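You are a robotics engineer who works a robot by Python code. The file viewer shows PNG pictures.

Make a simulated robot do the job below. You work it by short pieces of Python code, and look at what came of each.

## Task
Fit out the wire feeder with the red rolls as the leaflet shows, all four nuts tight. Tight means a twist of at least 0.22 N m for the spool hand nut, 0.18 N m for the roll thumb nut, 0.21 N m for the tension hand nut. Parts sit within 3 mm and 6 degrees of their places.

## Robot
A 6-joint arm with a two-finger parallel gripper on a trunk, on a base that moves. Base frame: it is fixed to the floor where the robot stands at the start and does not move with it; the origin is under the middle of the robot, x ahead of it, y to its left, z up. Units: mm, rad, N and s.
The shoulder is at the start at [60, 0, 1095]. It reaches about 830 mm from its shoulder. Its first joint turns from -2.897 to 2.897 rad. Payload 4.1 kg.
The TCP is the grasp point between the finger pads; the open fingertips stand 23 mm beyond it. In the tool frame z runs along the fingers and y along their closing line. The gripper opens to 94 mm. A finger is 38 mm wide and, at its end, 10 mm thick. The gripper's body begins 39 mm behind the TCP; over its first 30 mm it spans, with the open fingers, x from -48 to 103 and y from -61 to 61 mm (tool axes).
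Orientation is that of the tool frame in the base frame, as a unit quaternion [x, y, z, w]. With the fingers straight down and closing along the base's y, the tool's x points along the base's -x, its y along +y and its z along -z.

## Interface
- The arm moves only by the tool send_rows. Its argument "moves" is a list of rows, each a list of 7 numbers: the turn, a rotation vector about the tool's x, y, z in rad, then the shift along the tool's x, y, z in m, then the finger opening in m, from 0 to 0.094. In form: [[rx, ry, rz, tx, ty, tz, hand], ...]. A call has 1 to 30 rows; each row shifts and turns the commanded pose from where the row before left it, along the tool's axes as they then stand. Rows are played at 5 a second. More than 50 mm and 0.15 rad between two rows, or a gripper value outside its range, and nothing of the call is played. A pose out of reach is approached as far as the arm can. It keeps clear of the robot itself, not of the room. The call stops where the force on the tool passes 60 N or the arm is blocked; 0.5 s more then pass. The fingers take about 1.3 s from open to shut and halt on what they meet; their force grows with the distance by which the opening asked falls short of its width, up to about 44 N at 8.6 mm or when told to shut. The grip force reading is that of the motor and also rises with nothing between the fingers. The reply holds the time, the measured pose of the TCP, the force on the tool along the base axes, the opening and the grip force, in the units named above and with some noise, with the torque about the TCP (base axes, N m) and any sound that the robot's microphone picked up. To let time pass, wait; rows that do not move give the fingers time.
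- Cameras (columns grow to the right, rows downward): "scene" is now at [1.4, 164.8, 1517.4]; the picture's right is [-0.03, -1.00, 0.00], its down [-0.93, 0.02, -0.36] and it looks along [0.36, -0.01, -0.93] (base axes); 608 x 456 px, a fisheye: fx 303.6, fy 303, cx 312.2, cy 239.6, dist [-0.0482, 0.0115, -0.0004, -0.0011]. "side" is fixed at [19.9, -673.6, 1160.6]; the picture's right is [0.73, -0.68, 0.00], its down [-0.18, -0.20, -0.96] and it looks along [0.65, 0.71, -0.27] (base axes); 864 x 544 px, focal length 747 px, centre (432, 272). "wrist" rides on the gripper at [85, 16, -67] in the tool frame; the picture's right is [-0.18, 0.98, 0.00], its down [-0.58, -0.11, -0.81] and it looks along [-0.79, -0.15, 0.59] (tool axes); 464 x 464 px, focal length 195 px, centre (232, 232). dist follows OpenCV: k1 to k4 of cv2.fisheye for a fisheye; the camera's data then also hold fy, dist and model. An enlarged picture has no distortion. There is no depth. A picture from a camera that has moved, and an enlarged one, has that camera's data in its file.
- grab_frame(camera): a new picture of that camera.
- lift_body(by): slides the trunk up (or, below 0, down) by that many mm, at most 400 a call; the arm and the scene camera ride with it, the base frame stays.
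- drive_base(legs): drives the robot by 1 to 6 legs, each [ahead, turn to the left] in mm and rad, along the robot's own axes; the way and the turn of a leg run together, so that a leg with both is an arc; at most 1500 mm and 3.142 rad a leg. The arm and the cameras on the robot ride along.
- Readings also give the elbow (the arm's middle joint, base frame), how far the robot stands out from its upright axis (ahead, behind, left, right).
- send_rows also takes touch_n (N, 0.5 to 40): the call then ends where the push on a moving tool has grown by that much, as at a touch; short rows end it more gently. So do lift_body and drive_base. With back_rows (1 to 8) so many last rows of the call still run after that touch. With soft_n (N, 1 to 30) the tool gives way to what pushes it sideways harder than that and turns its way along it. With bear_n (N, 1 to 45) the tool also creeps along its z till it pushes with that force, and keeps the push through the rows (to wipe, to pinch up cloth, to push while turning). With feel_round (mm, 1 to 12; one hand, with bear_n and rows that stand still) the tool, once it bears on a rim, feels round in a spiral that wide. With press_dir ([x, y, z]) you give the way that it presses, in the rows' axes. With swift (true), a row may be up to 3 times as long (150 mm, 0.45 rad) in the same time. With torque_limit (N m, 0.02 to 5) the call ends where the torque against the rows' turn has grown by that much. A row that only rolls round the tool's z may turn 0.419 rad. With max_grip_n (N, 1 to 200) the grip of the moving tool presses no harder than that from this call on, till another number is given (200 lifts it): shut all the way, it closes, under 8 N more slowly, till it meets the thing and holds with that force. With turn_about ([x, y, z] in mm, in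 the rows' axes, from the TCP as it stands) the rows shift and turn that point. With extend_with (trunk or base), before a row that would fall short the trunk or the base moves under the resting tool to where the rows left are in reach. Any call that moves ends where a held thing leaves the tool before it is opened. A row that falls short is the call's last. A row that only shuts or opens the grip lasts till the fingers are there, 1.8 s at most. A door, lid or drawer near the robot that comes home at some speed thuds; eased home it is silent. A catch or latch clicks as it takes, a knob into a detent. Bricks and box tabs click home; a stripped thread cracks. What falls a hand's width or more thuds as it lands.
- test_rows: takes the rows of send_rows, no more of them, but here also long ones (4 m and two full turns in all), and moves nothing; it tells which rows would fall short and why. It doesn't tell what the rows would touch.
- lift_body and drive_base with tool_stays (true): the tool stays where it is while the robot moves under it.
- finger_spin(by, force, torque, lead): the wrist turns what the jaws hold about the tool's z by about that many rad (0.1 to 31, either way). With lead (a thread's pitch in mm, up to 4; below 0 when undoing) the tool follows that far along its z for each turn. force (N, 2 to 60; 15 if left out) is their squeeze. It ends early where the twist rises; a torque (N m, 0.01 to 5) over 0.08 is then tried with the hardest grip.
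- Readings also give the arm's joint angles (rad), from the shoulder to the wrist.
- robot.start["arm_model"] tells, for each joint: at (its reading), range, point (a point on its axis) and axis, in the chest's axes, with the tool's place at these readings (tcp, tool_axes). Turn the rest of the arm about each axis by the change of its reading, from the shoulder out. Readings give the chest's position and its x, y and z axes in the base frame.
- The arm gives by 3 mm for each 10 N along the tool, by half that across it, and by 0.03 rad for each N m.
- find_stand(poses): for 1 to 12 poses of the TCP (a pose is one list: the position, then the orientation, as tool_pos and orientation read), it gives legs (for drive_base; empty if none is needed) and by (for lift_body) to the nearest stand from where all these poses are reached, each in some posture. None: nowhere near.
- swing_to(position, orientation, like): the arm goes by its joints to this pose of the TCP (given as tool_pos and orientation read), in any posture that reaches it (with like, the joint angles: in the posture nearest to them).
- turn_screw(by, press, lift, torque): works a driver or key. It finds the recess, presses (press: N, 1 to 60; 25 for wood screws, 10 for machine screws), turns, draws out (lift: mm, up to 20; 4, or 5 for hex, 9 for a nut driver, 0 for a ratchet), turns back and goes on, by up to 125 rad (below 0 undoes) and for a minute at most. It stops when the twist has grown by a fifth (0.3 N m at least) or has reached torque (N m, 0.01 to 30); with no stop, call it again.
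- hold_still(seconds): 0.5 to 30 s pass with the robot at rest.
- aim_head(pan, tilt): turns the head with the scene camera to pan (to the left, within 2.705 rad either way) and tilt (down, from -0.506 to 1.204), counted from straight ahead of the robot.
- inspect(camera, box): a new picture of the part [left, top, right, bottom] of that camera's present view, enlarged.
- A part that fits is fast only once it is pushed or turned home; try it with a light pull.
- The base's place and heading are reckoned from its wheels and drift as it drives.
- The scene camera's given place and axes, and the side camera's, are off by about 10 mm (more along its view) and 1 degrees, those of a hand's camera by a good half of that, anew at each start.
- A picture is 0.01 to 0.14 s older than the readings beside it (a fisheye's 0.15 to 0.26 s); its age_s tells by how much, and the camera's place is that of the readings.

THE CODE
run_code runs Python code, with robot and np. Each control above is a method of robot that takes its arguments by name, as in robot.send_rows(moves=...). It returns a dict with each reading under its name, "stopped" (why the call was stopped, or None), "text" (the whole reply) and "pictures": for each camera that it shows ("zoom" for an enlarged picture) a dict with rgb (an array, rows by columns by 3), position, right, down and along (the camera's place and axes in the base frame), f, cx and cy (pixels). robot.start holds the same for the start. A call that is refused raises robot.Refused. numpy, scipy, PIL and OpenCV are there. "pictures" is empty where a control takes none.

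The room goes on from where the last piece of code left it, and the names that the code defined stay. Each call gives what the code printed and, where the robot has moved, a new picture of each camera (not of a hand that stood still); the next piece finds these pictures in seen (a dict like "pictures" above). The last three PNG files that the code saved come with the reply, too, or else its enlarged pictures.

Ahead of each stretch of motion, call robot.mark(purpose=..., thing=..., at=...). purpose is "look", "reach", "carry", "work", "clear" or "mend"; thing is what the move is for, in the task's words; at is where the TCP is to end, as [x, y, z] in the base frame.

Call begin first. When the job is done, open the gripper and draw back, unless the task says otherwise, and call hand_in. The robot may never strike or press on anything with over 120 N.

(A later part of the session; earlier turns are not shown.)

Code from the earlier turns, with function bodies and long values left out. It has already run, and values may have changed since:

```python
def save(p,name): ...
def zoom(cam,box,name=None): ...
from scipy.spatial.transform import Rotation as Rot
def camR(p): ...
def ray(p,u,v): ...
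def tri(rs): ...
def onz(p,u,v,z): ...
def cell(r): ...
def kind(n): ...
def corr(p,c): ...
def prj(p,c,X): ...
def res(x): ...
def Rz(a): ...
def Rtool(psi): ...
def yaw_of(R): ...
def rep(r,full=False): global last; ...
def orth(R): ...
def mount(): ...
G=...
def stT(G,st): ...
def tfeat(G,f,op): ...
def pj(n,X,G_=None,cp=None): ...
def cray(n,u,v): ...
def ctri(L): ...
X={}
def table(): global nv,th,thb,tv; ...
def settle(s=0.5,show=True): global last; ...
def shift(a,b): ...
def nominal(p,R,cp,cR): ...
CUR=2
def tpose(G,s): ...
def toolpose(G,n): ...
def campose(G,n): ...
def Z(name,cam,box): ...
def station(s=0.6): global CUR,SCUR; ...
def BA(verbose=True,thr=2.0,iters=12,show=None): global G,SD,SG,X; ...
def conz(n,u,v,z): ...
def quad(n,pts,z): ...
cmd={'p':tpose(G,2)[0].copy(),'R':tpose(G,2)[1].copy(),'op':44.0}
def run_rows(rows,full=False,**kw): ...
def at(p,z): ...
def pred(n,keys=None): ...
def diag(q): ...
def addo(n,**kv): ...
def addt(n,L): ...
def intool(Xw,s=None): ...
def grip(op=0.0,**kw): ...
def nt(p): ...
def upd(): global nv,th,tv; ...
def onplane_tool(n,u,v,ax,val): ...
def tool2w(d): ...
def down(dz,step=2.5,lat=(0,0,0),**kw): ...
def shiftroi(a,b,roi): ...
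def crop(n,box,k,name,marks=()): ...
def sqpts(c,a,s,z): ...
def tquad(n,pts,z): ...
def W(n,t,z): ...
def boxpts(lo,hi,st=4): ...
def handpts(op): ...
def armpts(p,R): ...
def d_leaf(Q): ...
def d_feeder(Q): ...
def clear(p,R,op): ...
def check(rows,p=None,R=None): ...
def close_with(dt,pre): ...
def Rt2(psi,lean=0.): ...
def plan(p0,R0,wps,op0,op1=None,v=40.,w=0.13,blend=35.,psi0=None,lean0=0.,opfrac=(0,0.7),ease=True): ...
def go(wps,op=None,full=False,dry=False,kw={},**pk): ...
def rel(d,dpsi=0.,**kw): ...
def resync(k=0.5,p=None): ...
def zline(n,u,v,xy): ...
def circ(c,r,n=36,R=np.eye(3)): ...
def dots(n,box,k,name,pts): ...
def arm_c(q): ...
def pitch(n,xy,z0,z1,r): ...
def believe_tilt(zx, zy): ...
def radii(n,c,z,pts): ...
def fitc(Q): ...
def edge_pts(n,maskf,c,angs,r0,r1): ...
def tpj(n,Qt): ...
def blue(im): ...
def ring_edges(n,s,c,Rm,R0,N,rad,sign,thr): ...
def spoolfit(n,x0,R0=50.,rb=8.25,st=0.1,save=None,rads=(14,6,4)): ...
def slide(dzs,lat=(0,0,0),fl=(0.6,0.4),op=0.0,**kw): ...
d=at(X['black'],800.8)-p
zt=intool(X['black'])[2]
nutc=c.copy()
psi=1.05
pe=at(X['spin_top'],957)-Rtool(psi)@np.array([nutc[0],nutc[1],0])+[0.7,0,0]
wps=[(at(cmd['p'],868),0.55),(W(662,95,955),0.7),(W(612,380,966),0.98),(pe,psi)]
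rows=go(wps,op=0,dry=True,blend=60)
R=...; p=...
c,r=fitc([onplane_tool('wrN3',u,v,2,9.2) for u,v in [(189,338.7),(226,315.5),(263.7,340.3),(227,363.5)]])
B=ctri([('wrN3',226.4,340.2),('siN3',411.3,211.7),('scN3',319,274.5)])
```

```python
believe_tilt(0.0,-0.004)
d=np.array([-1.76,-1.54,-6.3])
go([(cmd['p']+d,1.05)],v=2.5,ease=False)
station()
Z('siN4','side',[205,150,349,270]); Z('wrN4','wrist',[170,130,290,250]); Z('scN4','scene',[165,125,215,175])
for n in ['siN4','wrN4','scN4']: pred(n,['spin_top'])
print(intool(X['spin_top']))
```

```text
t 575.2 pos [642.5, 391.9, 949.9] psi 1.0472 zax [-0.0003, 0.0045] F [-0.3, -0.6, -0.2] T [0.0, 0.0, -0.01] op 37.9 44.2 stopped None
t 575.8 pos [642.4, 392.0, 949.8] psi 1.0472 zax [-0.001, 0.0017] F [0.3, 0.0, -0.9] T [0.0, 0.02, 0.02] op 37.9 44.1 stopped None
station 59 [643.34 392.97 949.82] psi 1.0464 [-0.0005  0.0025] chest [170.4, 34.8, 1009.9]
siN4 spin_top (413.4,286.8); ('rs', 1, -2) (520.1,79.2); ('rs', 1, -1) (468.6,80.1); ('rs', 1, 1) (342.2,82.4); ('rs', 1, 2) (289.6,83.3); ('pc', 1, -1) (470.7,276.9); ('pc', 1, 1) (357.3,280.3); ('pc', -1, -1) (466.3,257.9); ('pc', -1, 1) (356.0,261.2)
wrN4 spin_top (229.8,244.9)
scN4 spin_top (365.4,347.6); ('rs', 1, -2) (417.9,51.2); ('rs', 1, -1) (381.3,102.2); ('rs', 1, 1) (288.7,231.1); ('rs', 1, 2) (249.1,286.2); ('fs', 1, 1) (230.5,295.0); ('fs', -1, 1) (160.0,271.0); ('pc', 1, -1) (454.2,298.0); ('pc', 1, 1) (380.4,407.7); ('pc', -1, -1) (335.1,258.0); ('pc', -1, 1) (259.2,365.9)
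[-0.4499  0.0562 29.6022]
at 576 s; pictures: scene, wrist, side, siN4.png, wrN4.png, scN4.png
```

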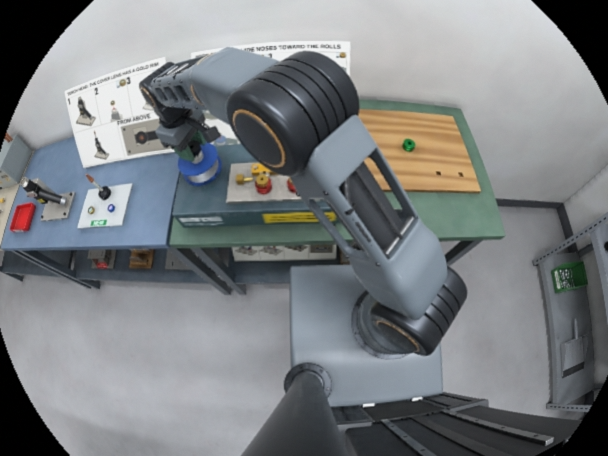

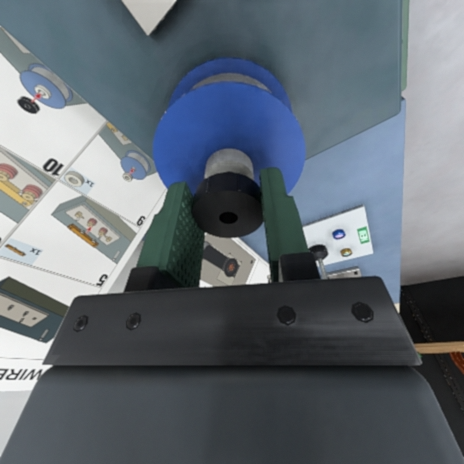

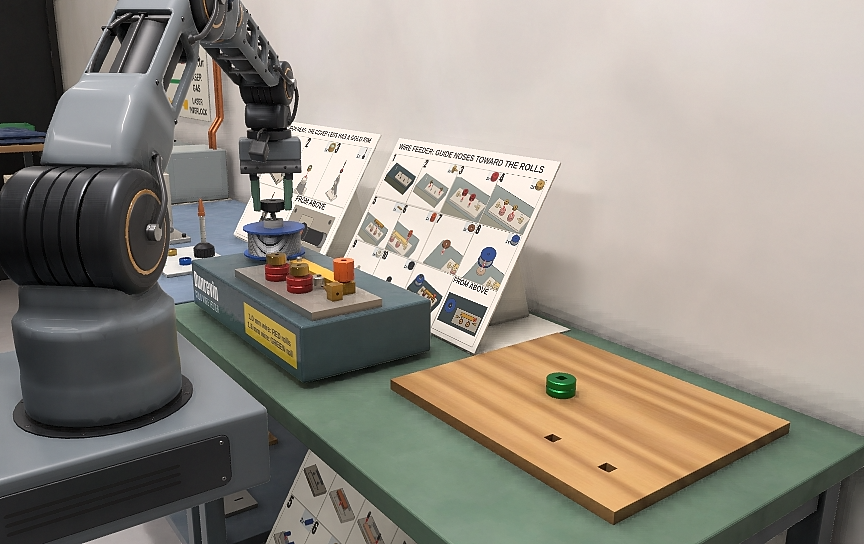

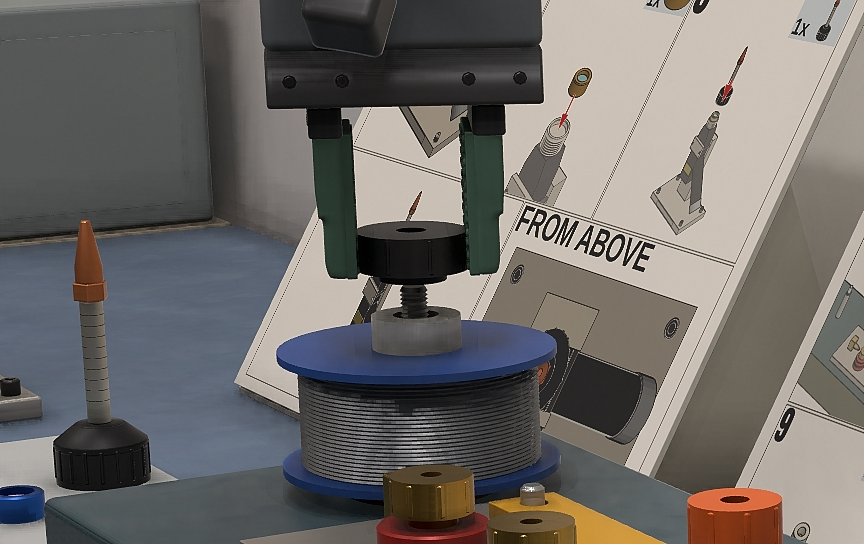

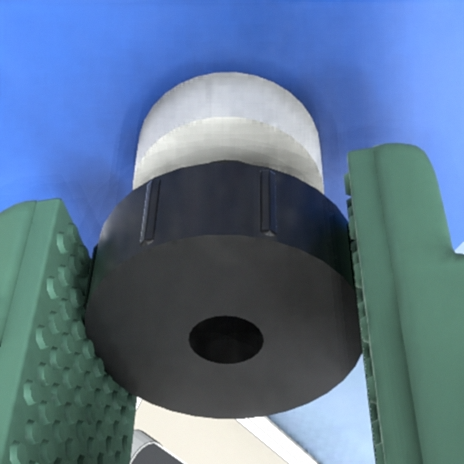

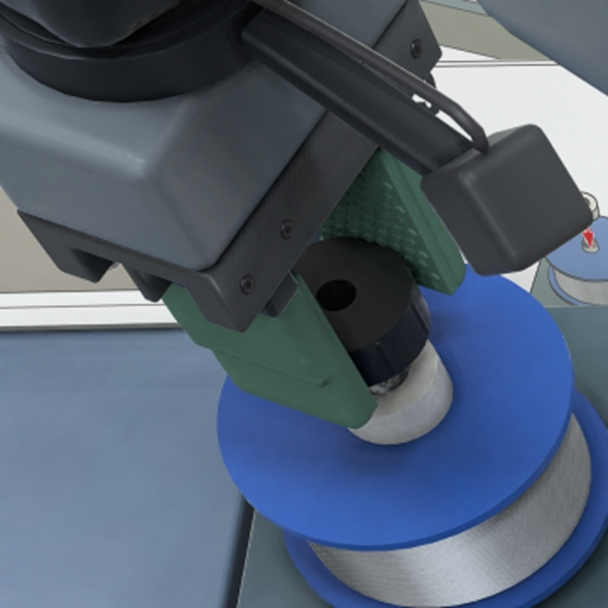

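```python
addt('siN4',[(('rs',1,-2),520,77.8),(('rs',1,-1),468.5,78.8),(('rs',1,1),342,81),(('rs',1,2),289.4,82)])
addt('scN4',[(('rs',1,1),287,230),(('rs',1,2),247.5,285),(('rs',1,-2),416.5,49.5)])
BA(show=['T59'],thr=3.5); upd(); s=intool(X['spin_top']); print(s)
d=tool2w([s[0]-0.2,s[1],0]); d[2]=0; print(d)
r=slide([0.8,0.8,0.8,0.8,0.8,0.8,0.8,0.8,0.8,0.8,0.8,0.8],lat=d,touch_n=4)
station()
Z('siN5','side',[228,180,318,237]); Z('wrN5','wrist',[170,130,290,250])
print(intool(X['spin_top']))
```

```text
it 3 rms 0.5441861997630948 448
T59 [0.0245, 0.117, 0.411, -0.0001, -0.0001, 0.0] +- [0.2545, 0.2473, 0.193, 0.0012, 0.0011, 0.0011]
cam in tool [ 80.52  18.25 -60.69]
th -0.1203 tool [645.17 394.32 950.23] psi 1.0487 zax [-0.0004  0.0024] cmd [644.2  393.22 950.7 ] 1.0500
[-0.3225  0.0191 30.0312]
[0.244  0.4624 0.    ]
t 578.8 pos [641.8, 393.8, 942.5] psi 1.0472 zax [0.0007, 0.0027] F [0.3, 0.5, -0.3] T [-0.09, -0.04, 0.02] op 37.9 43.7 stopped stopped in row 12: the force on the tool changed by as much as was asked; the commanded pose now lies on the row's line, as far along as the tool got
time: 578.8
tool_pos: [641.8, 393.8, 942.5]
orientation: [-0.5, 0.866, 0.001, 0.001]
wrist_force: [0.3, 0.5, -0.3]
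ft_torque: [-0.09, -0.04, 0.02]
opening: 37.9
grip_force: 43.7
joint angles: [-0.85, 0.7, 0.0, 1.292, 0.0, 1.147, -0.321]
elbow: [401.6, 181.3, 1225.2]
joints allow a turn about the tool's z of: [3.316, -2.618]
trunk travel left (down, up): [-440.0, 150.0]
robot x, y, heading: [169.7, 34.0, -0.126]
stands out: [479.0, 259.0, 467.0, 268.0]
chest position: [170.3, 34.8, 1009.8]
chest axes: [[0.9923, -0.1237, 0.0001], [0.1237, 0.9923, -0.0001], [0.0, 0.0001, 1.0]]
head pan, tilt: [-0.024, 1.201]
stopped in row 12: the force on the tool changed by as much as was asked; the commanded pose now lies on the row's line, as far along as the tool got
t 579.4 pos [641.8, 393.8, 942.5] psi 1.0472 zax [0.0027, -0.0007] F [-0.5, -1.1, 0.5] T [-0.1, -0.04, 0.03] op 37.9 44.0 stopped None
station 60 [642.87 393.96 942.58] psi 1.0475 [ 0.0029 -0.    ] chest [170.3, 34.8, 1009.9]
[ 0.1674 -0.7513 22.3842]
at 579 s; pictures: scene, wrist, side, siN5.png, wrN5.png
```

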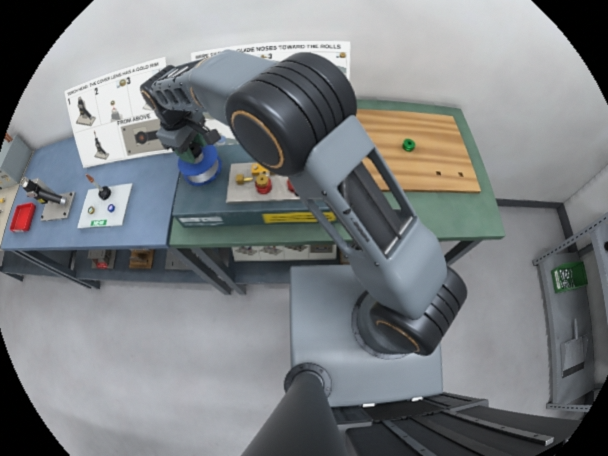

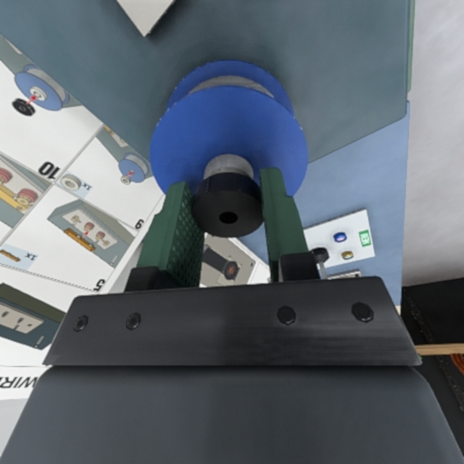

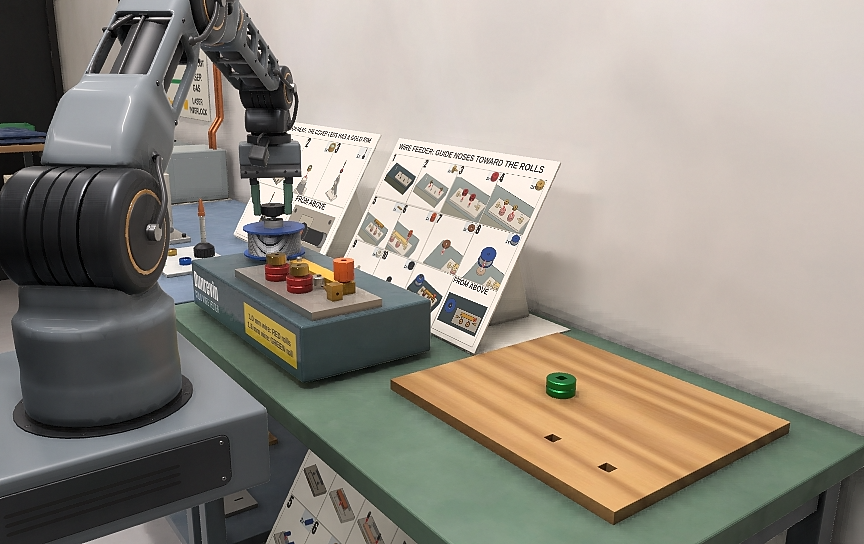

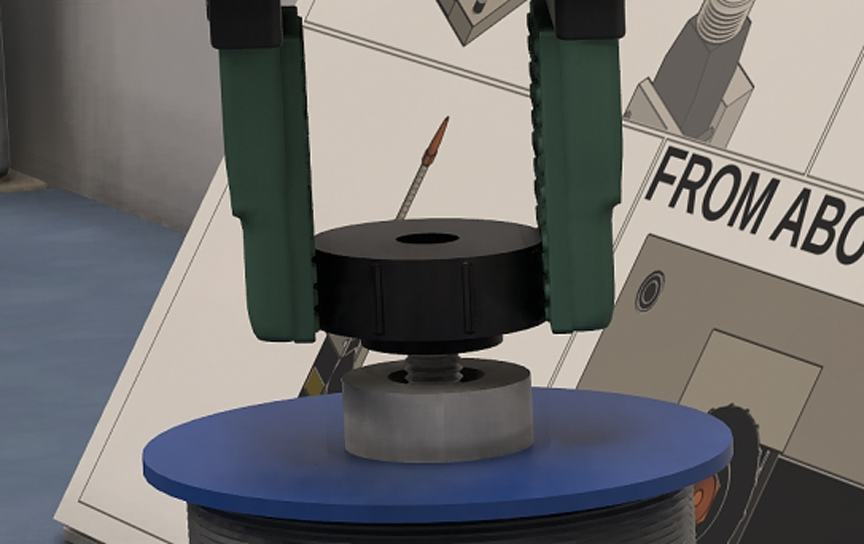

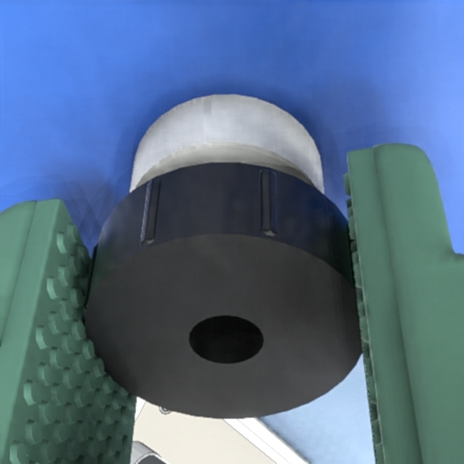

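```python
robot.mark(purpose='work',thing='spool hand nut',at=[642,394,937])
r=robot.finger_spin(by=31,force=15,torque=0.31,lead=1.5); print(r['text']); last=r
station()
Z('siN6','side',[228,180,318,237]); Z('wrN6','wrist',[170,130,290,250])
```

```text
time: 643.5
tool_pos: [643.6, 392.4, 938.6]
orientation: [0.822, 0.569, -0.007, 0.003]
wrist_force: [-0.6, 0.8, -0.1]
mean force: [-0.25, 0.09, 0.0]
ft_torque: [0.02, 0.02, -0.02]
opening: 58.2
grip_force: 0.1
joint angles: [-0.85, 0.712, 0.0, 1.286, -0.003, 1.155, 2.656]
elbow: [404.0, 180.2, 1223.7]
trunk travel left (down, up): [-440.0, 150.0]
robot x, y, heading: [169.7, 33.9, -0.126]
stands out: [484.0, 259.0, 524.0, 268.0]
chest position: [170.4, 34.8, 1009.9]
chest axes: [[0.9923, -0.1236, 0.0], [0.1236, 0.9923, -0.0002], [0.0, 0.0002, 1.0]]
head pan, tilt: [-0.024, 1.201]
fingers rolled: 18.675
strokes: 7
t 644.1 pos [643.5, 392.4, 938.6] psi -1.9307 zax [-0.0081, -0.0129] F [0.2, -0.2, 0.5] T [-0.02, -0.02, 0.02] op 58.2 0.1 stopped None
station 61 [643.65 392.02 937.99] psi -1.9300 [-0.0081 -0.0122] chest [170.4, 34.8, 1009.9]
at 644 s; pictures: scene, wrist, side, siN6.png, wrN6.png
```

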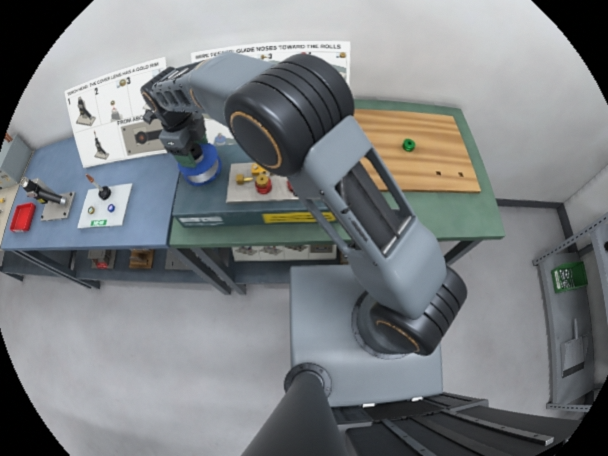

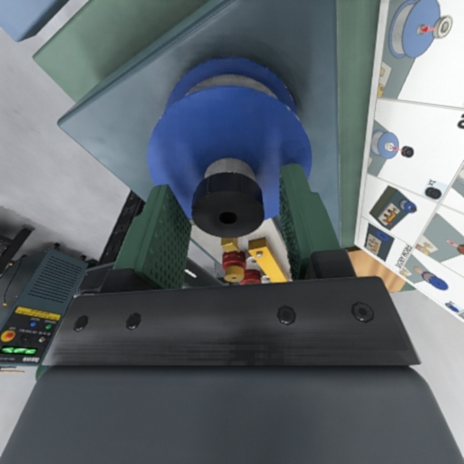

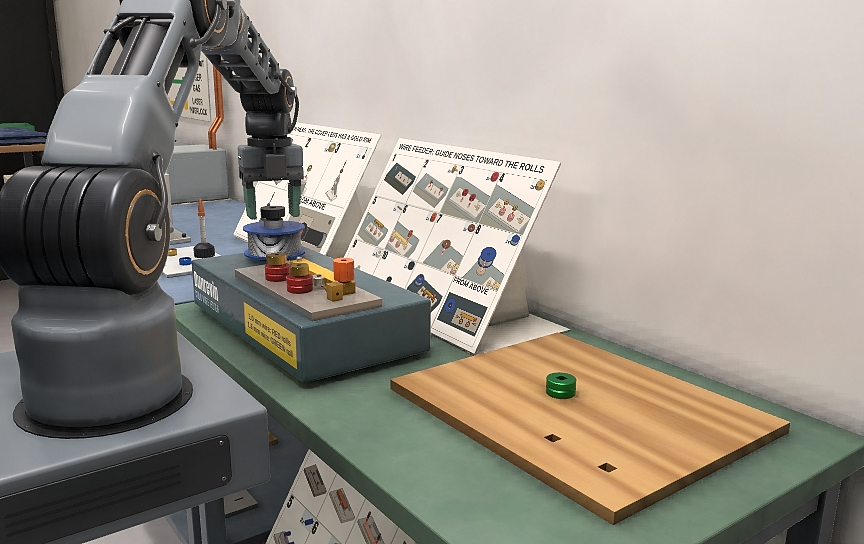

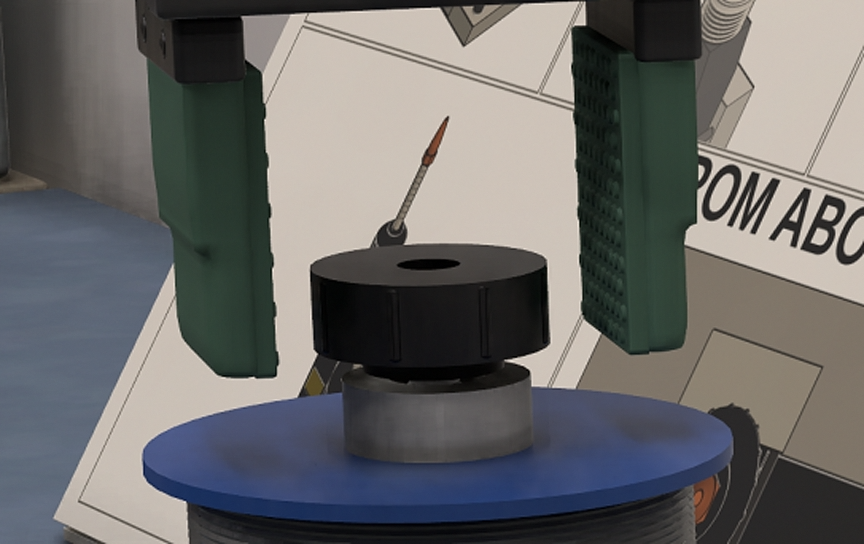

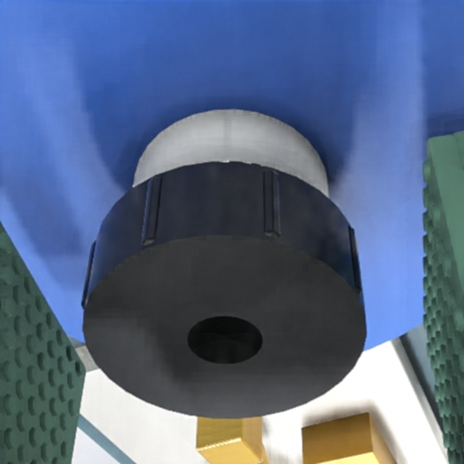

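```python
r=robot.finger_spin(by=12,force=15,torque=0.31,lead=1.5); print(r['text']); last=r
station()
Z('siN7','side',[228,180,318,237]); Z('wrN7','wrist',[170,130,290,250])
```

```text
time: 690.1
tool_pos: [643.0, 393.2, 935.0]
orientation: [-0.334, 0.943, -0.006, -0.002]
wrist_force: [1.1, 0.2, -0.6]
mean force: [0.07, 0.05, 0.26]
ft_torque: [-0.01, -0.01, 0.04]
opening: 58.2
grip_force: 0.0
joint angles: [-0.852, 0.716, 0.0, 1.29, -0.009, 1.147, 0.051]
elbow: [403.6, 181.1, 1219.5]
trunk travel left (down, up): [-440.0, 150.0]
robot x, y, heading: [169.7, 33.9, -0.126]
stands out: [477.0, 259.0, 470.0, 268.0]
chest position: [170.4, 34.8, 1009.9]
chest axes: [[0.9923, -0.1235, 0.0], [0.1235, 0.9923, -0.0002], [0.0, 0.0002, 1.0]]
head pan, tilt: [-0.024, 1.201]
fingers rolled: 6.353
strokes: 5
stopped: the twist at the wrist rose to the torque asked for
t 690.7 pos [643.0, 393.1, 935.0] psi 0.6808 zax [0.0002, -0.0126] F [-0.9, 0.2, 0.2] T [-0.01, -0.02, -0.01] op 58.2 0.0 stopped None
station 62 [643.79 393.96 936.02] psi 0.6811 [-0.0005 -0.0127] chest [170.4, 34.8, 1009.9]
at 691 s; pictures: scene, wrist, side, siN7.png, wrN7.png
```

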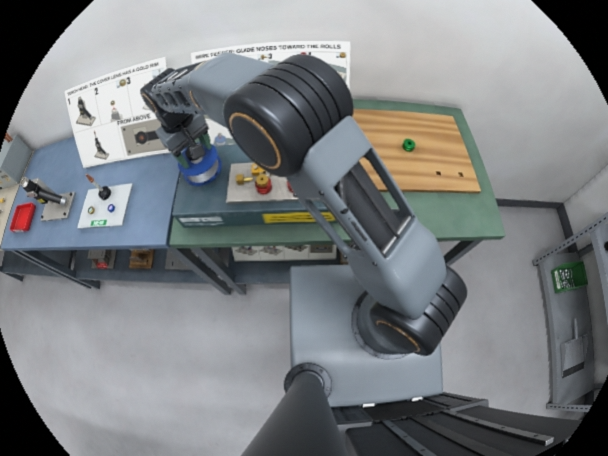

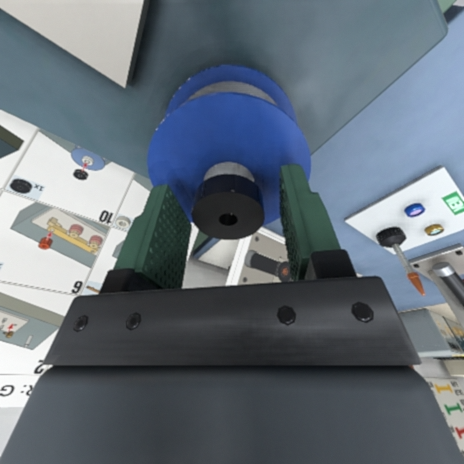

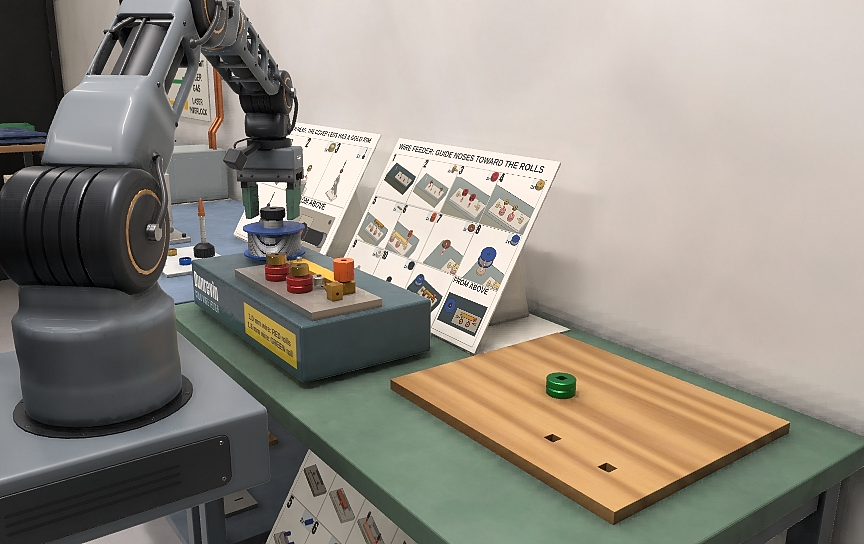

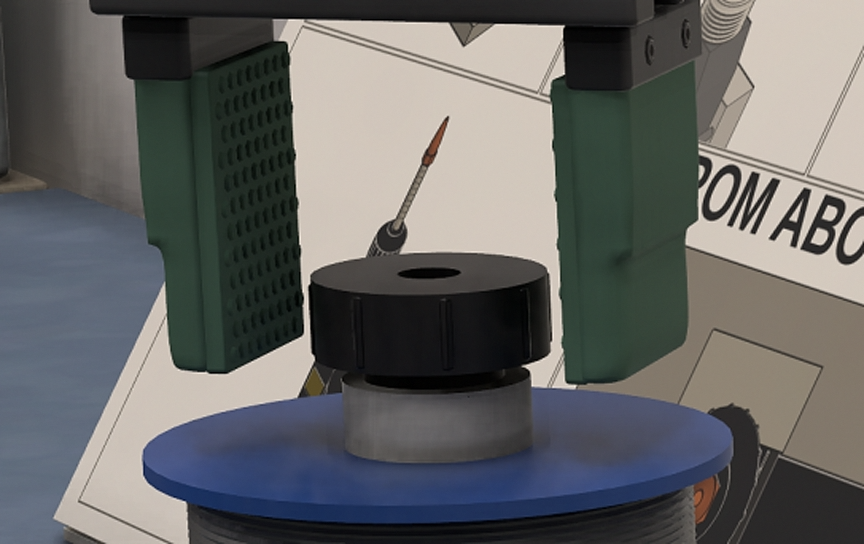

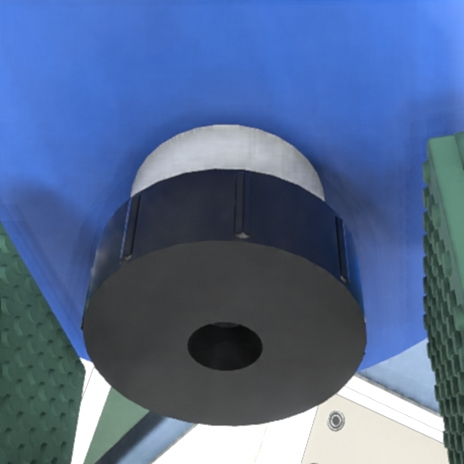

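```python
resync(1.0)
robot.mark(purpose='clear',thing='spool hand nut',at=[625,385,1050])
go([(at(cmd['p'],985),cmd['psi']),(at(cmd['p'],1050)+[-20,-10,0],cmd['psi'])],op=70,v=30,blend=25)
station()
Z('siF1','side',[225,195,395,325]); Z('siF2','side',[228,185,318,262]); Z('wrF1','wrist',[0,0,464,300])
print('nut top z',zline('siN7',429.7,272.5,X['spin_top']))
```

```text
t 692.4 pos [623.1, 383.8, 1050.5] psi 0.6815 zax [-0.0005, -0.0044] F [0.2, -0.1, 0.0] T [0.04, -0.01, 0.02] op 69.1 0.1 stopped None
t 693.0 pos [623.1, 384.1, 1050.1] psi 0.6815 zax [-0.0005, -0.0044] F [0.3, 0.3, -0.6] T [0.0, 0.0, -0.01] op 69.1 0.1 stopped None
station 63 [ 623.55  384.23 1049.99] psi 0.6809 [-0.0003 -0.0047] chest [170.4, 34.8, 1009.9]
nut top z (np.float64(928.03), 0.15)
at 693 s; pictures: scene, wrist, side, siF1.png, siF2.png, wrF1.png
```

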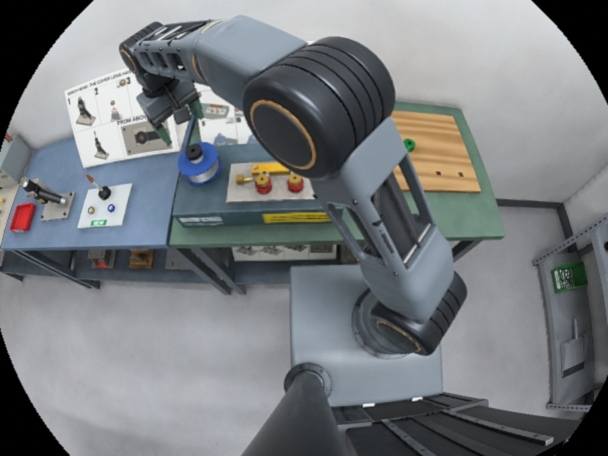

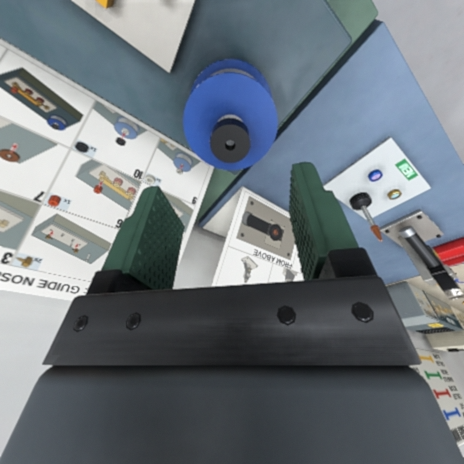

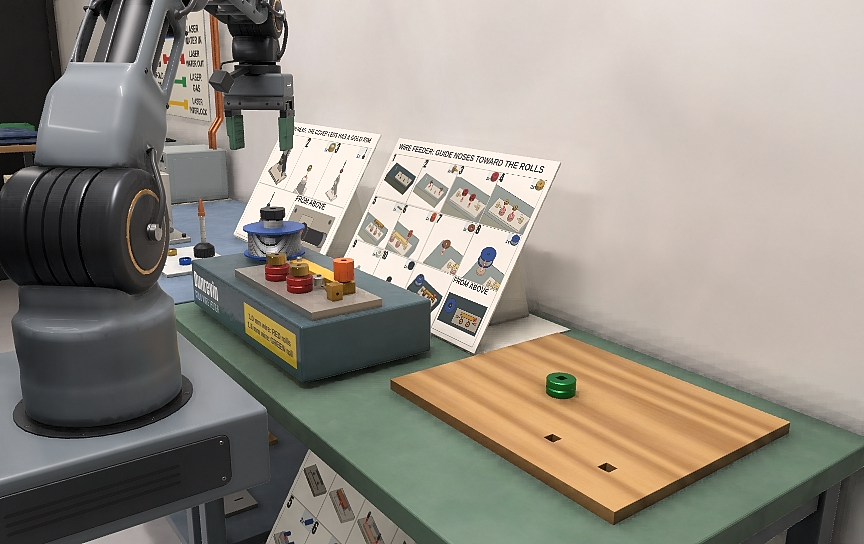

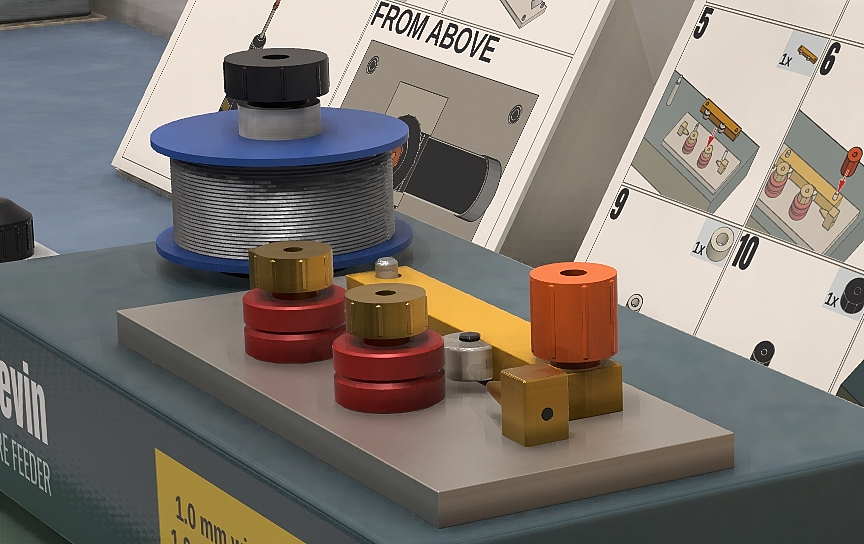

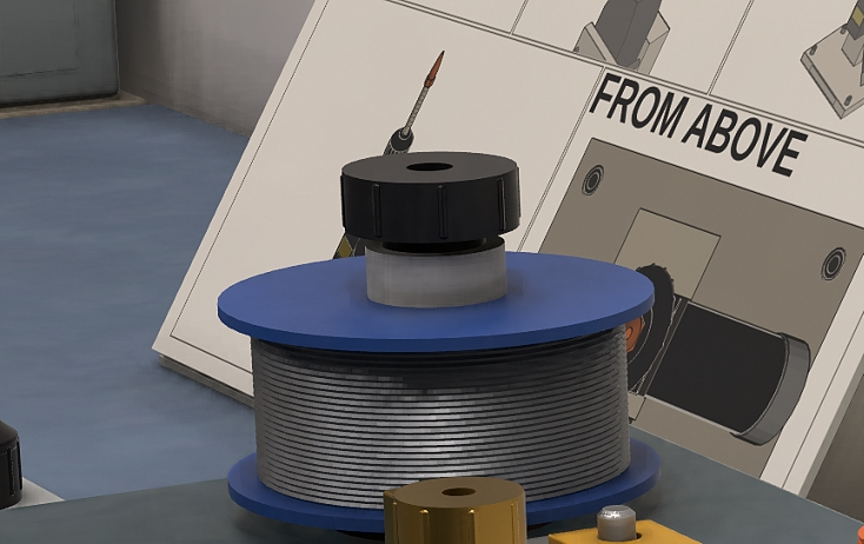

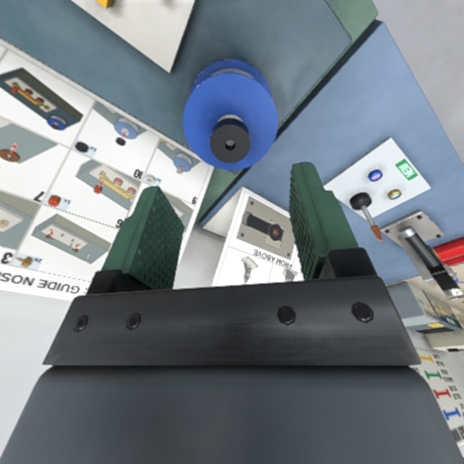

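```python
Z('scF','scene',[205,130,325,230]); Z('siF3','side',[430,270,500,345]); Z('siF4','side',[258,245,368,315])
pred('siF4',['nut1','nut2','pin_top'])
print('green roll now at px',pj('siN2',X['green']))
```

```text
siF4 nut1 (150.3,74.5); nut2 (322.5,155.4); pin_top (324.6,96.3)
green roll now at px [611.202  398.6416]
at 693 s; pictures: scF.png, siF3.png, siF4.png
```

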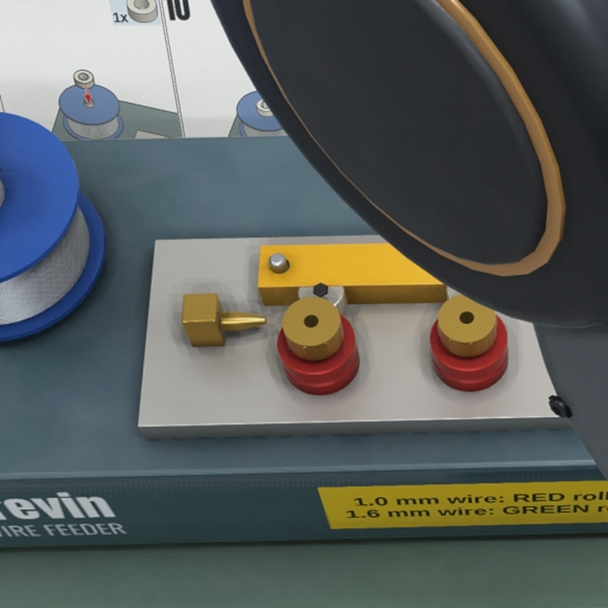

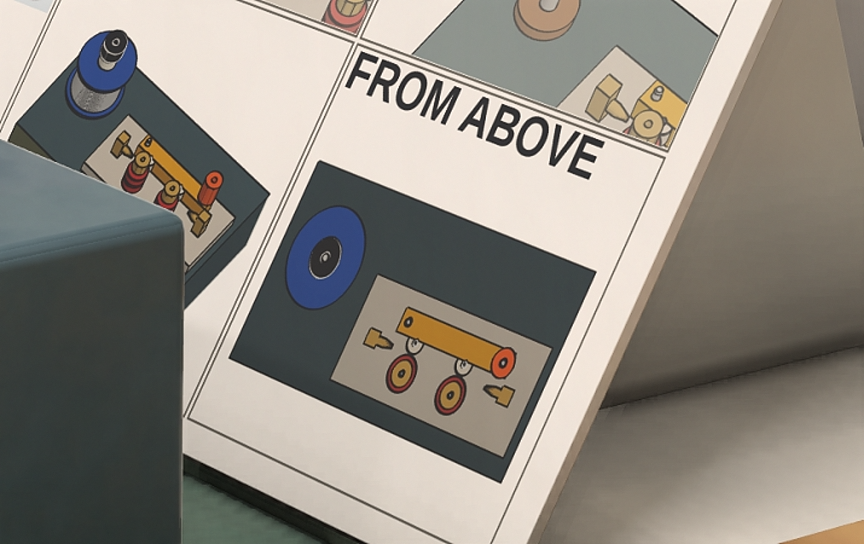

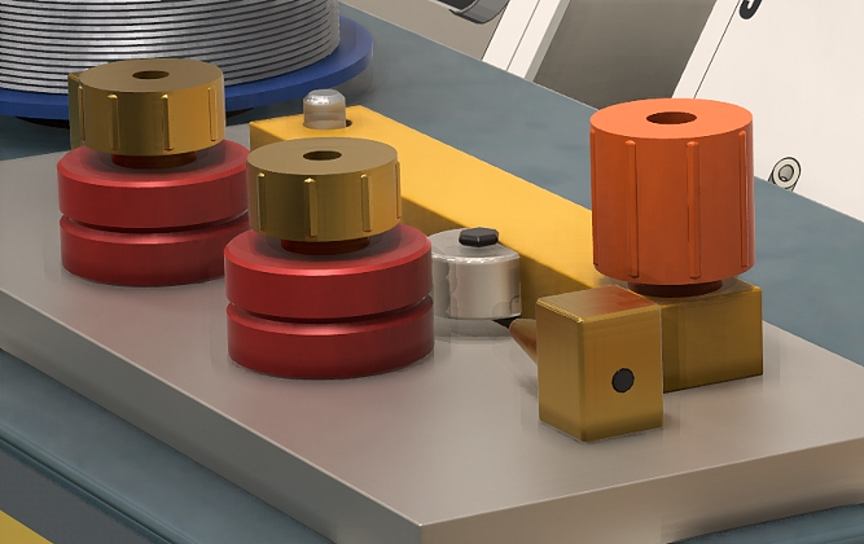

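Request:
hand_in()

```text
Handed in.
```

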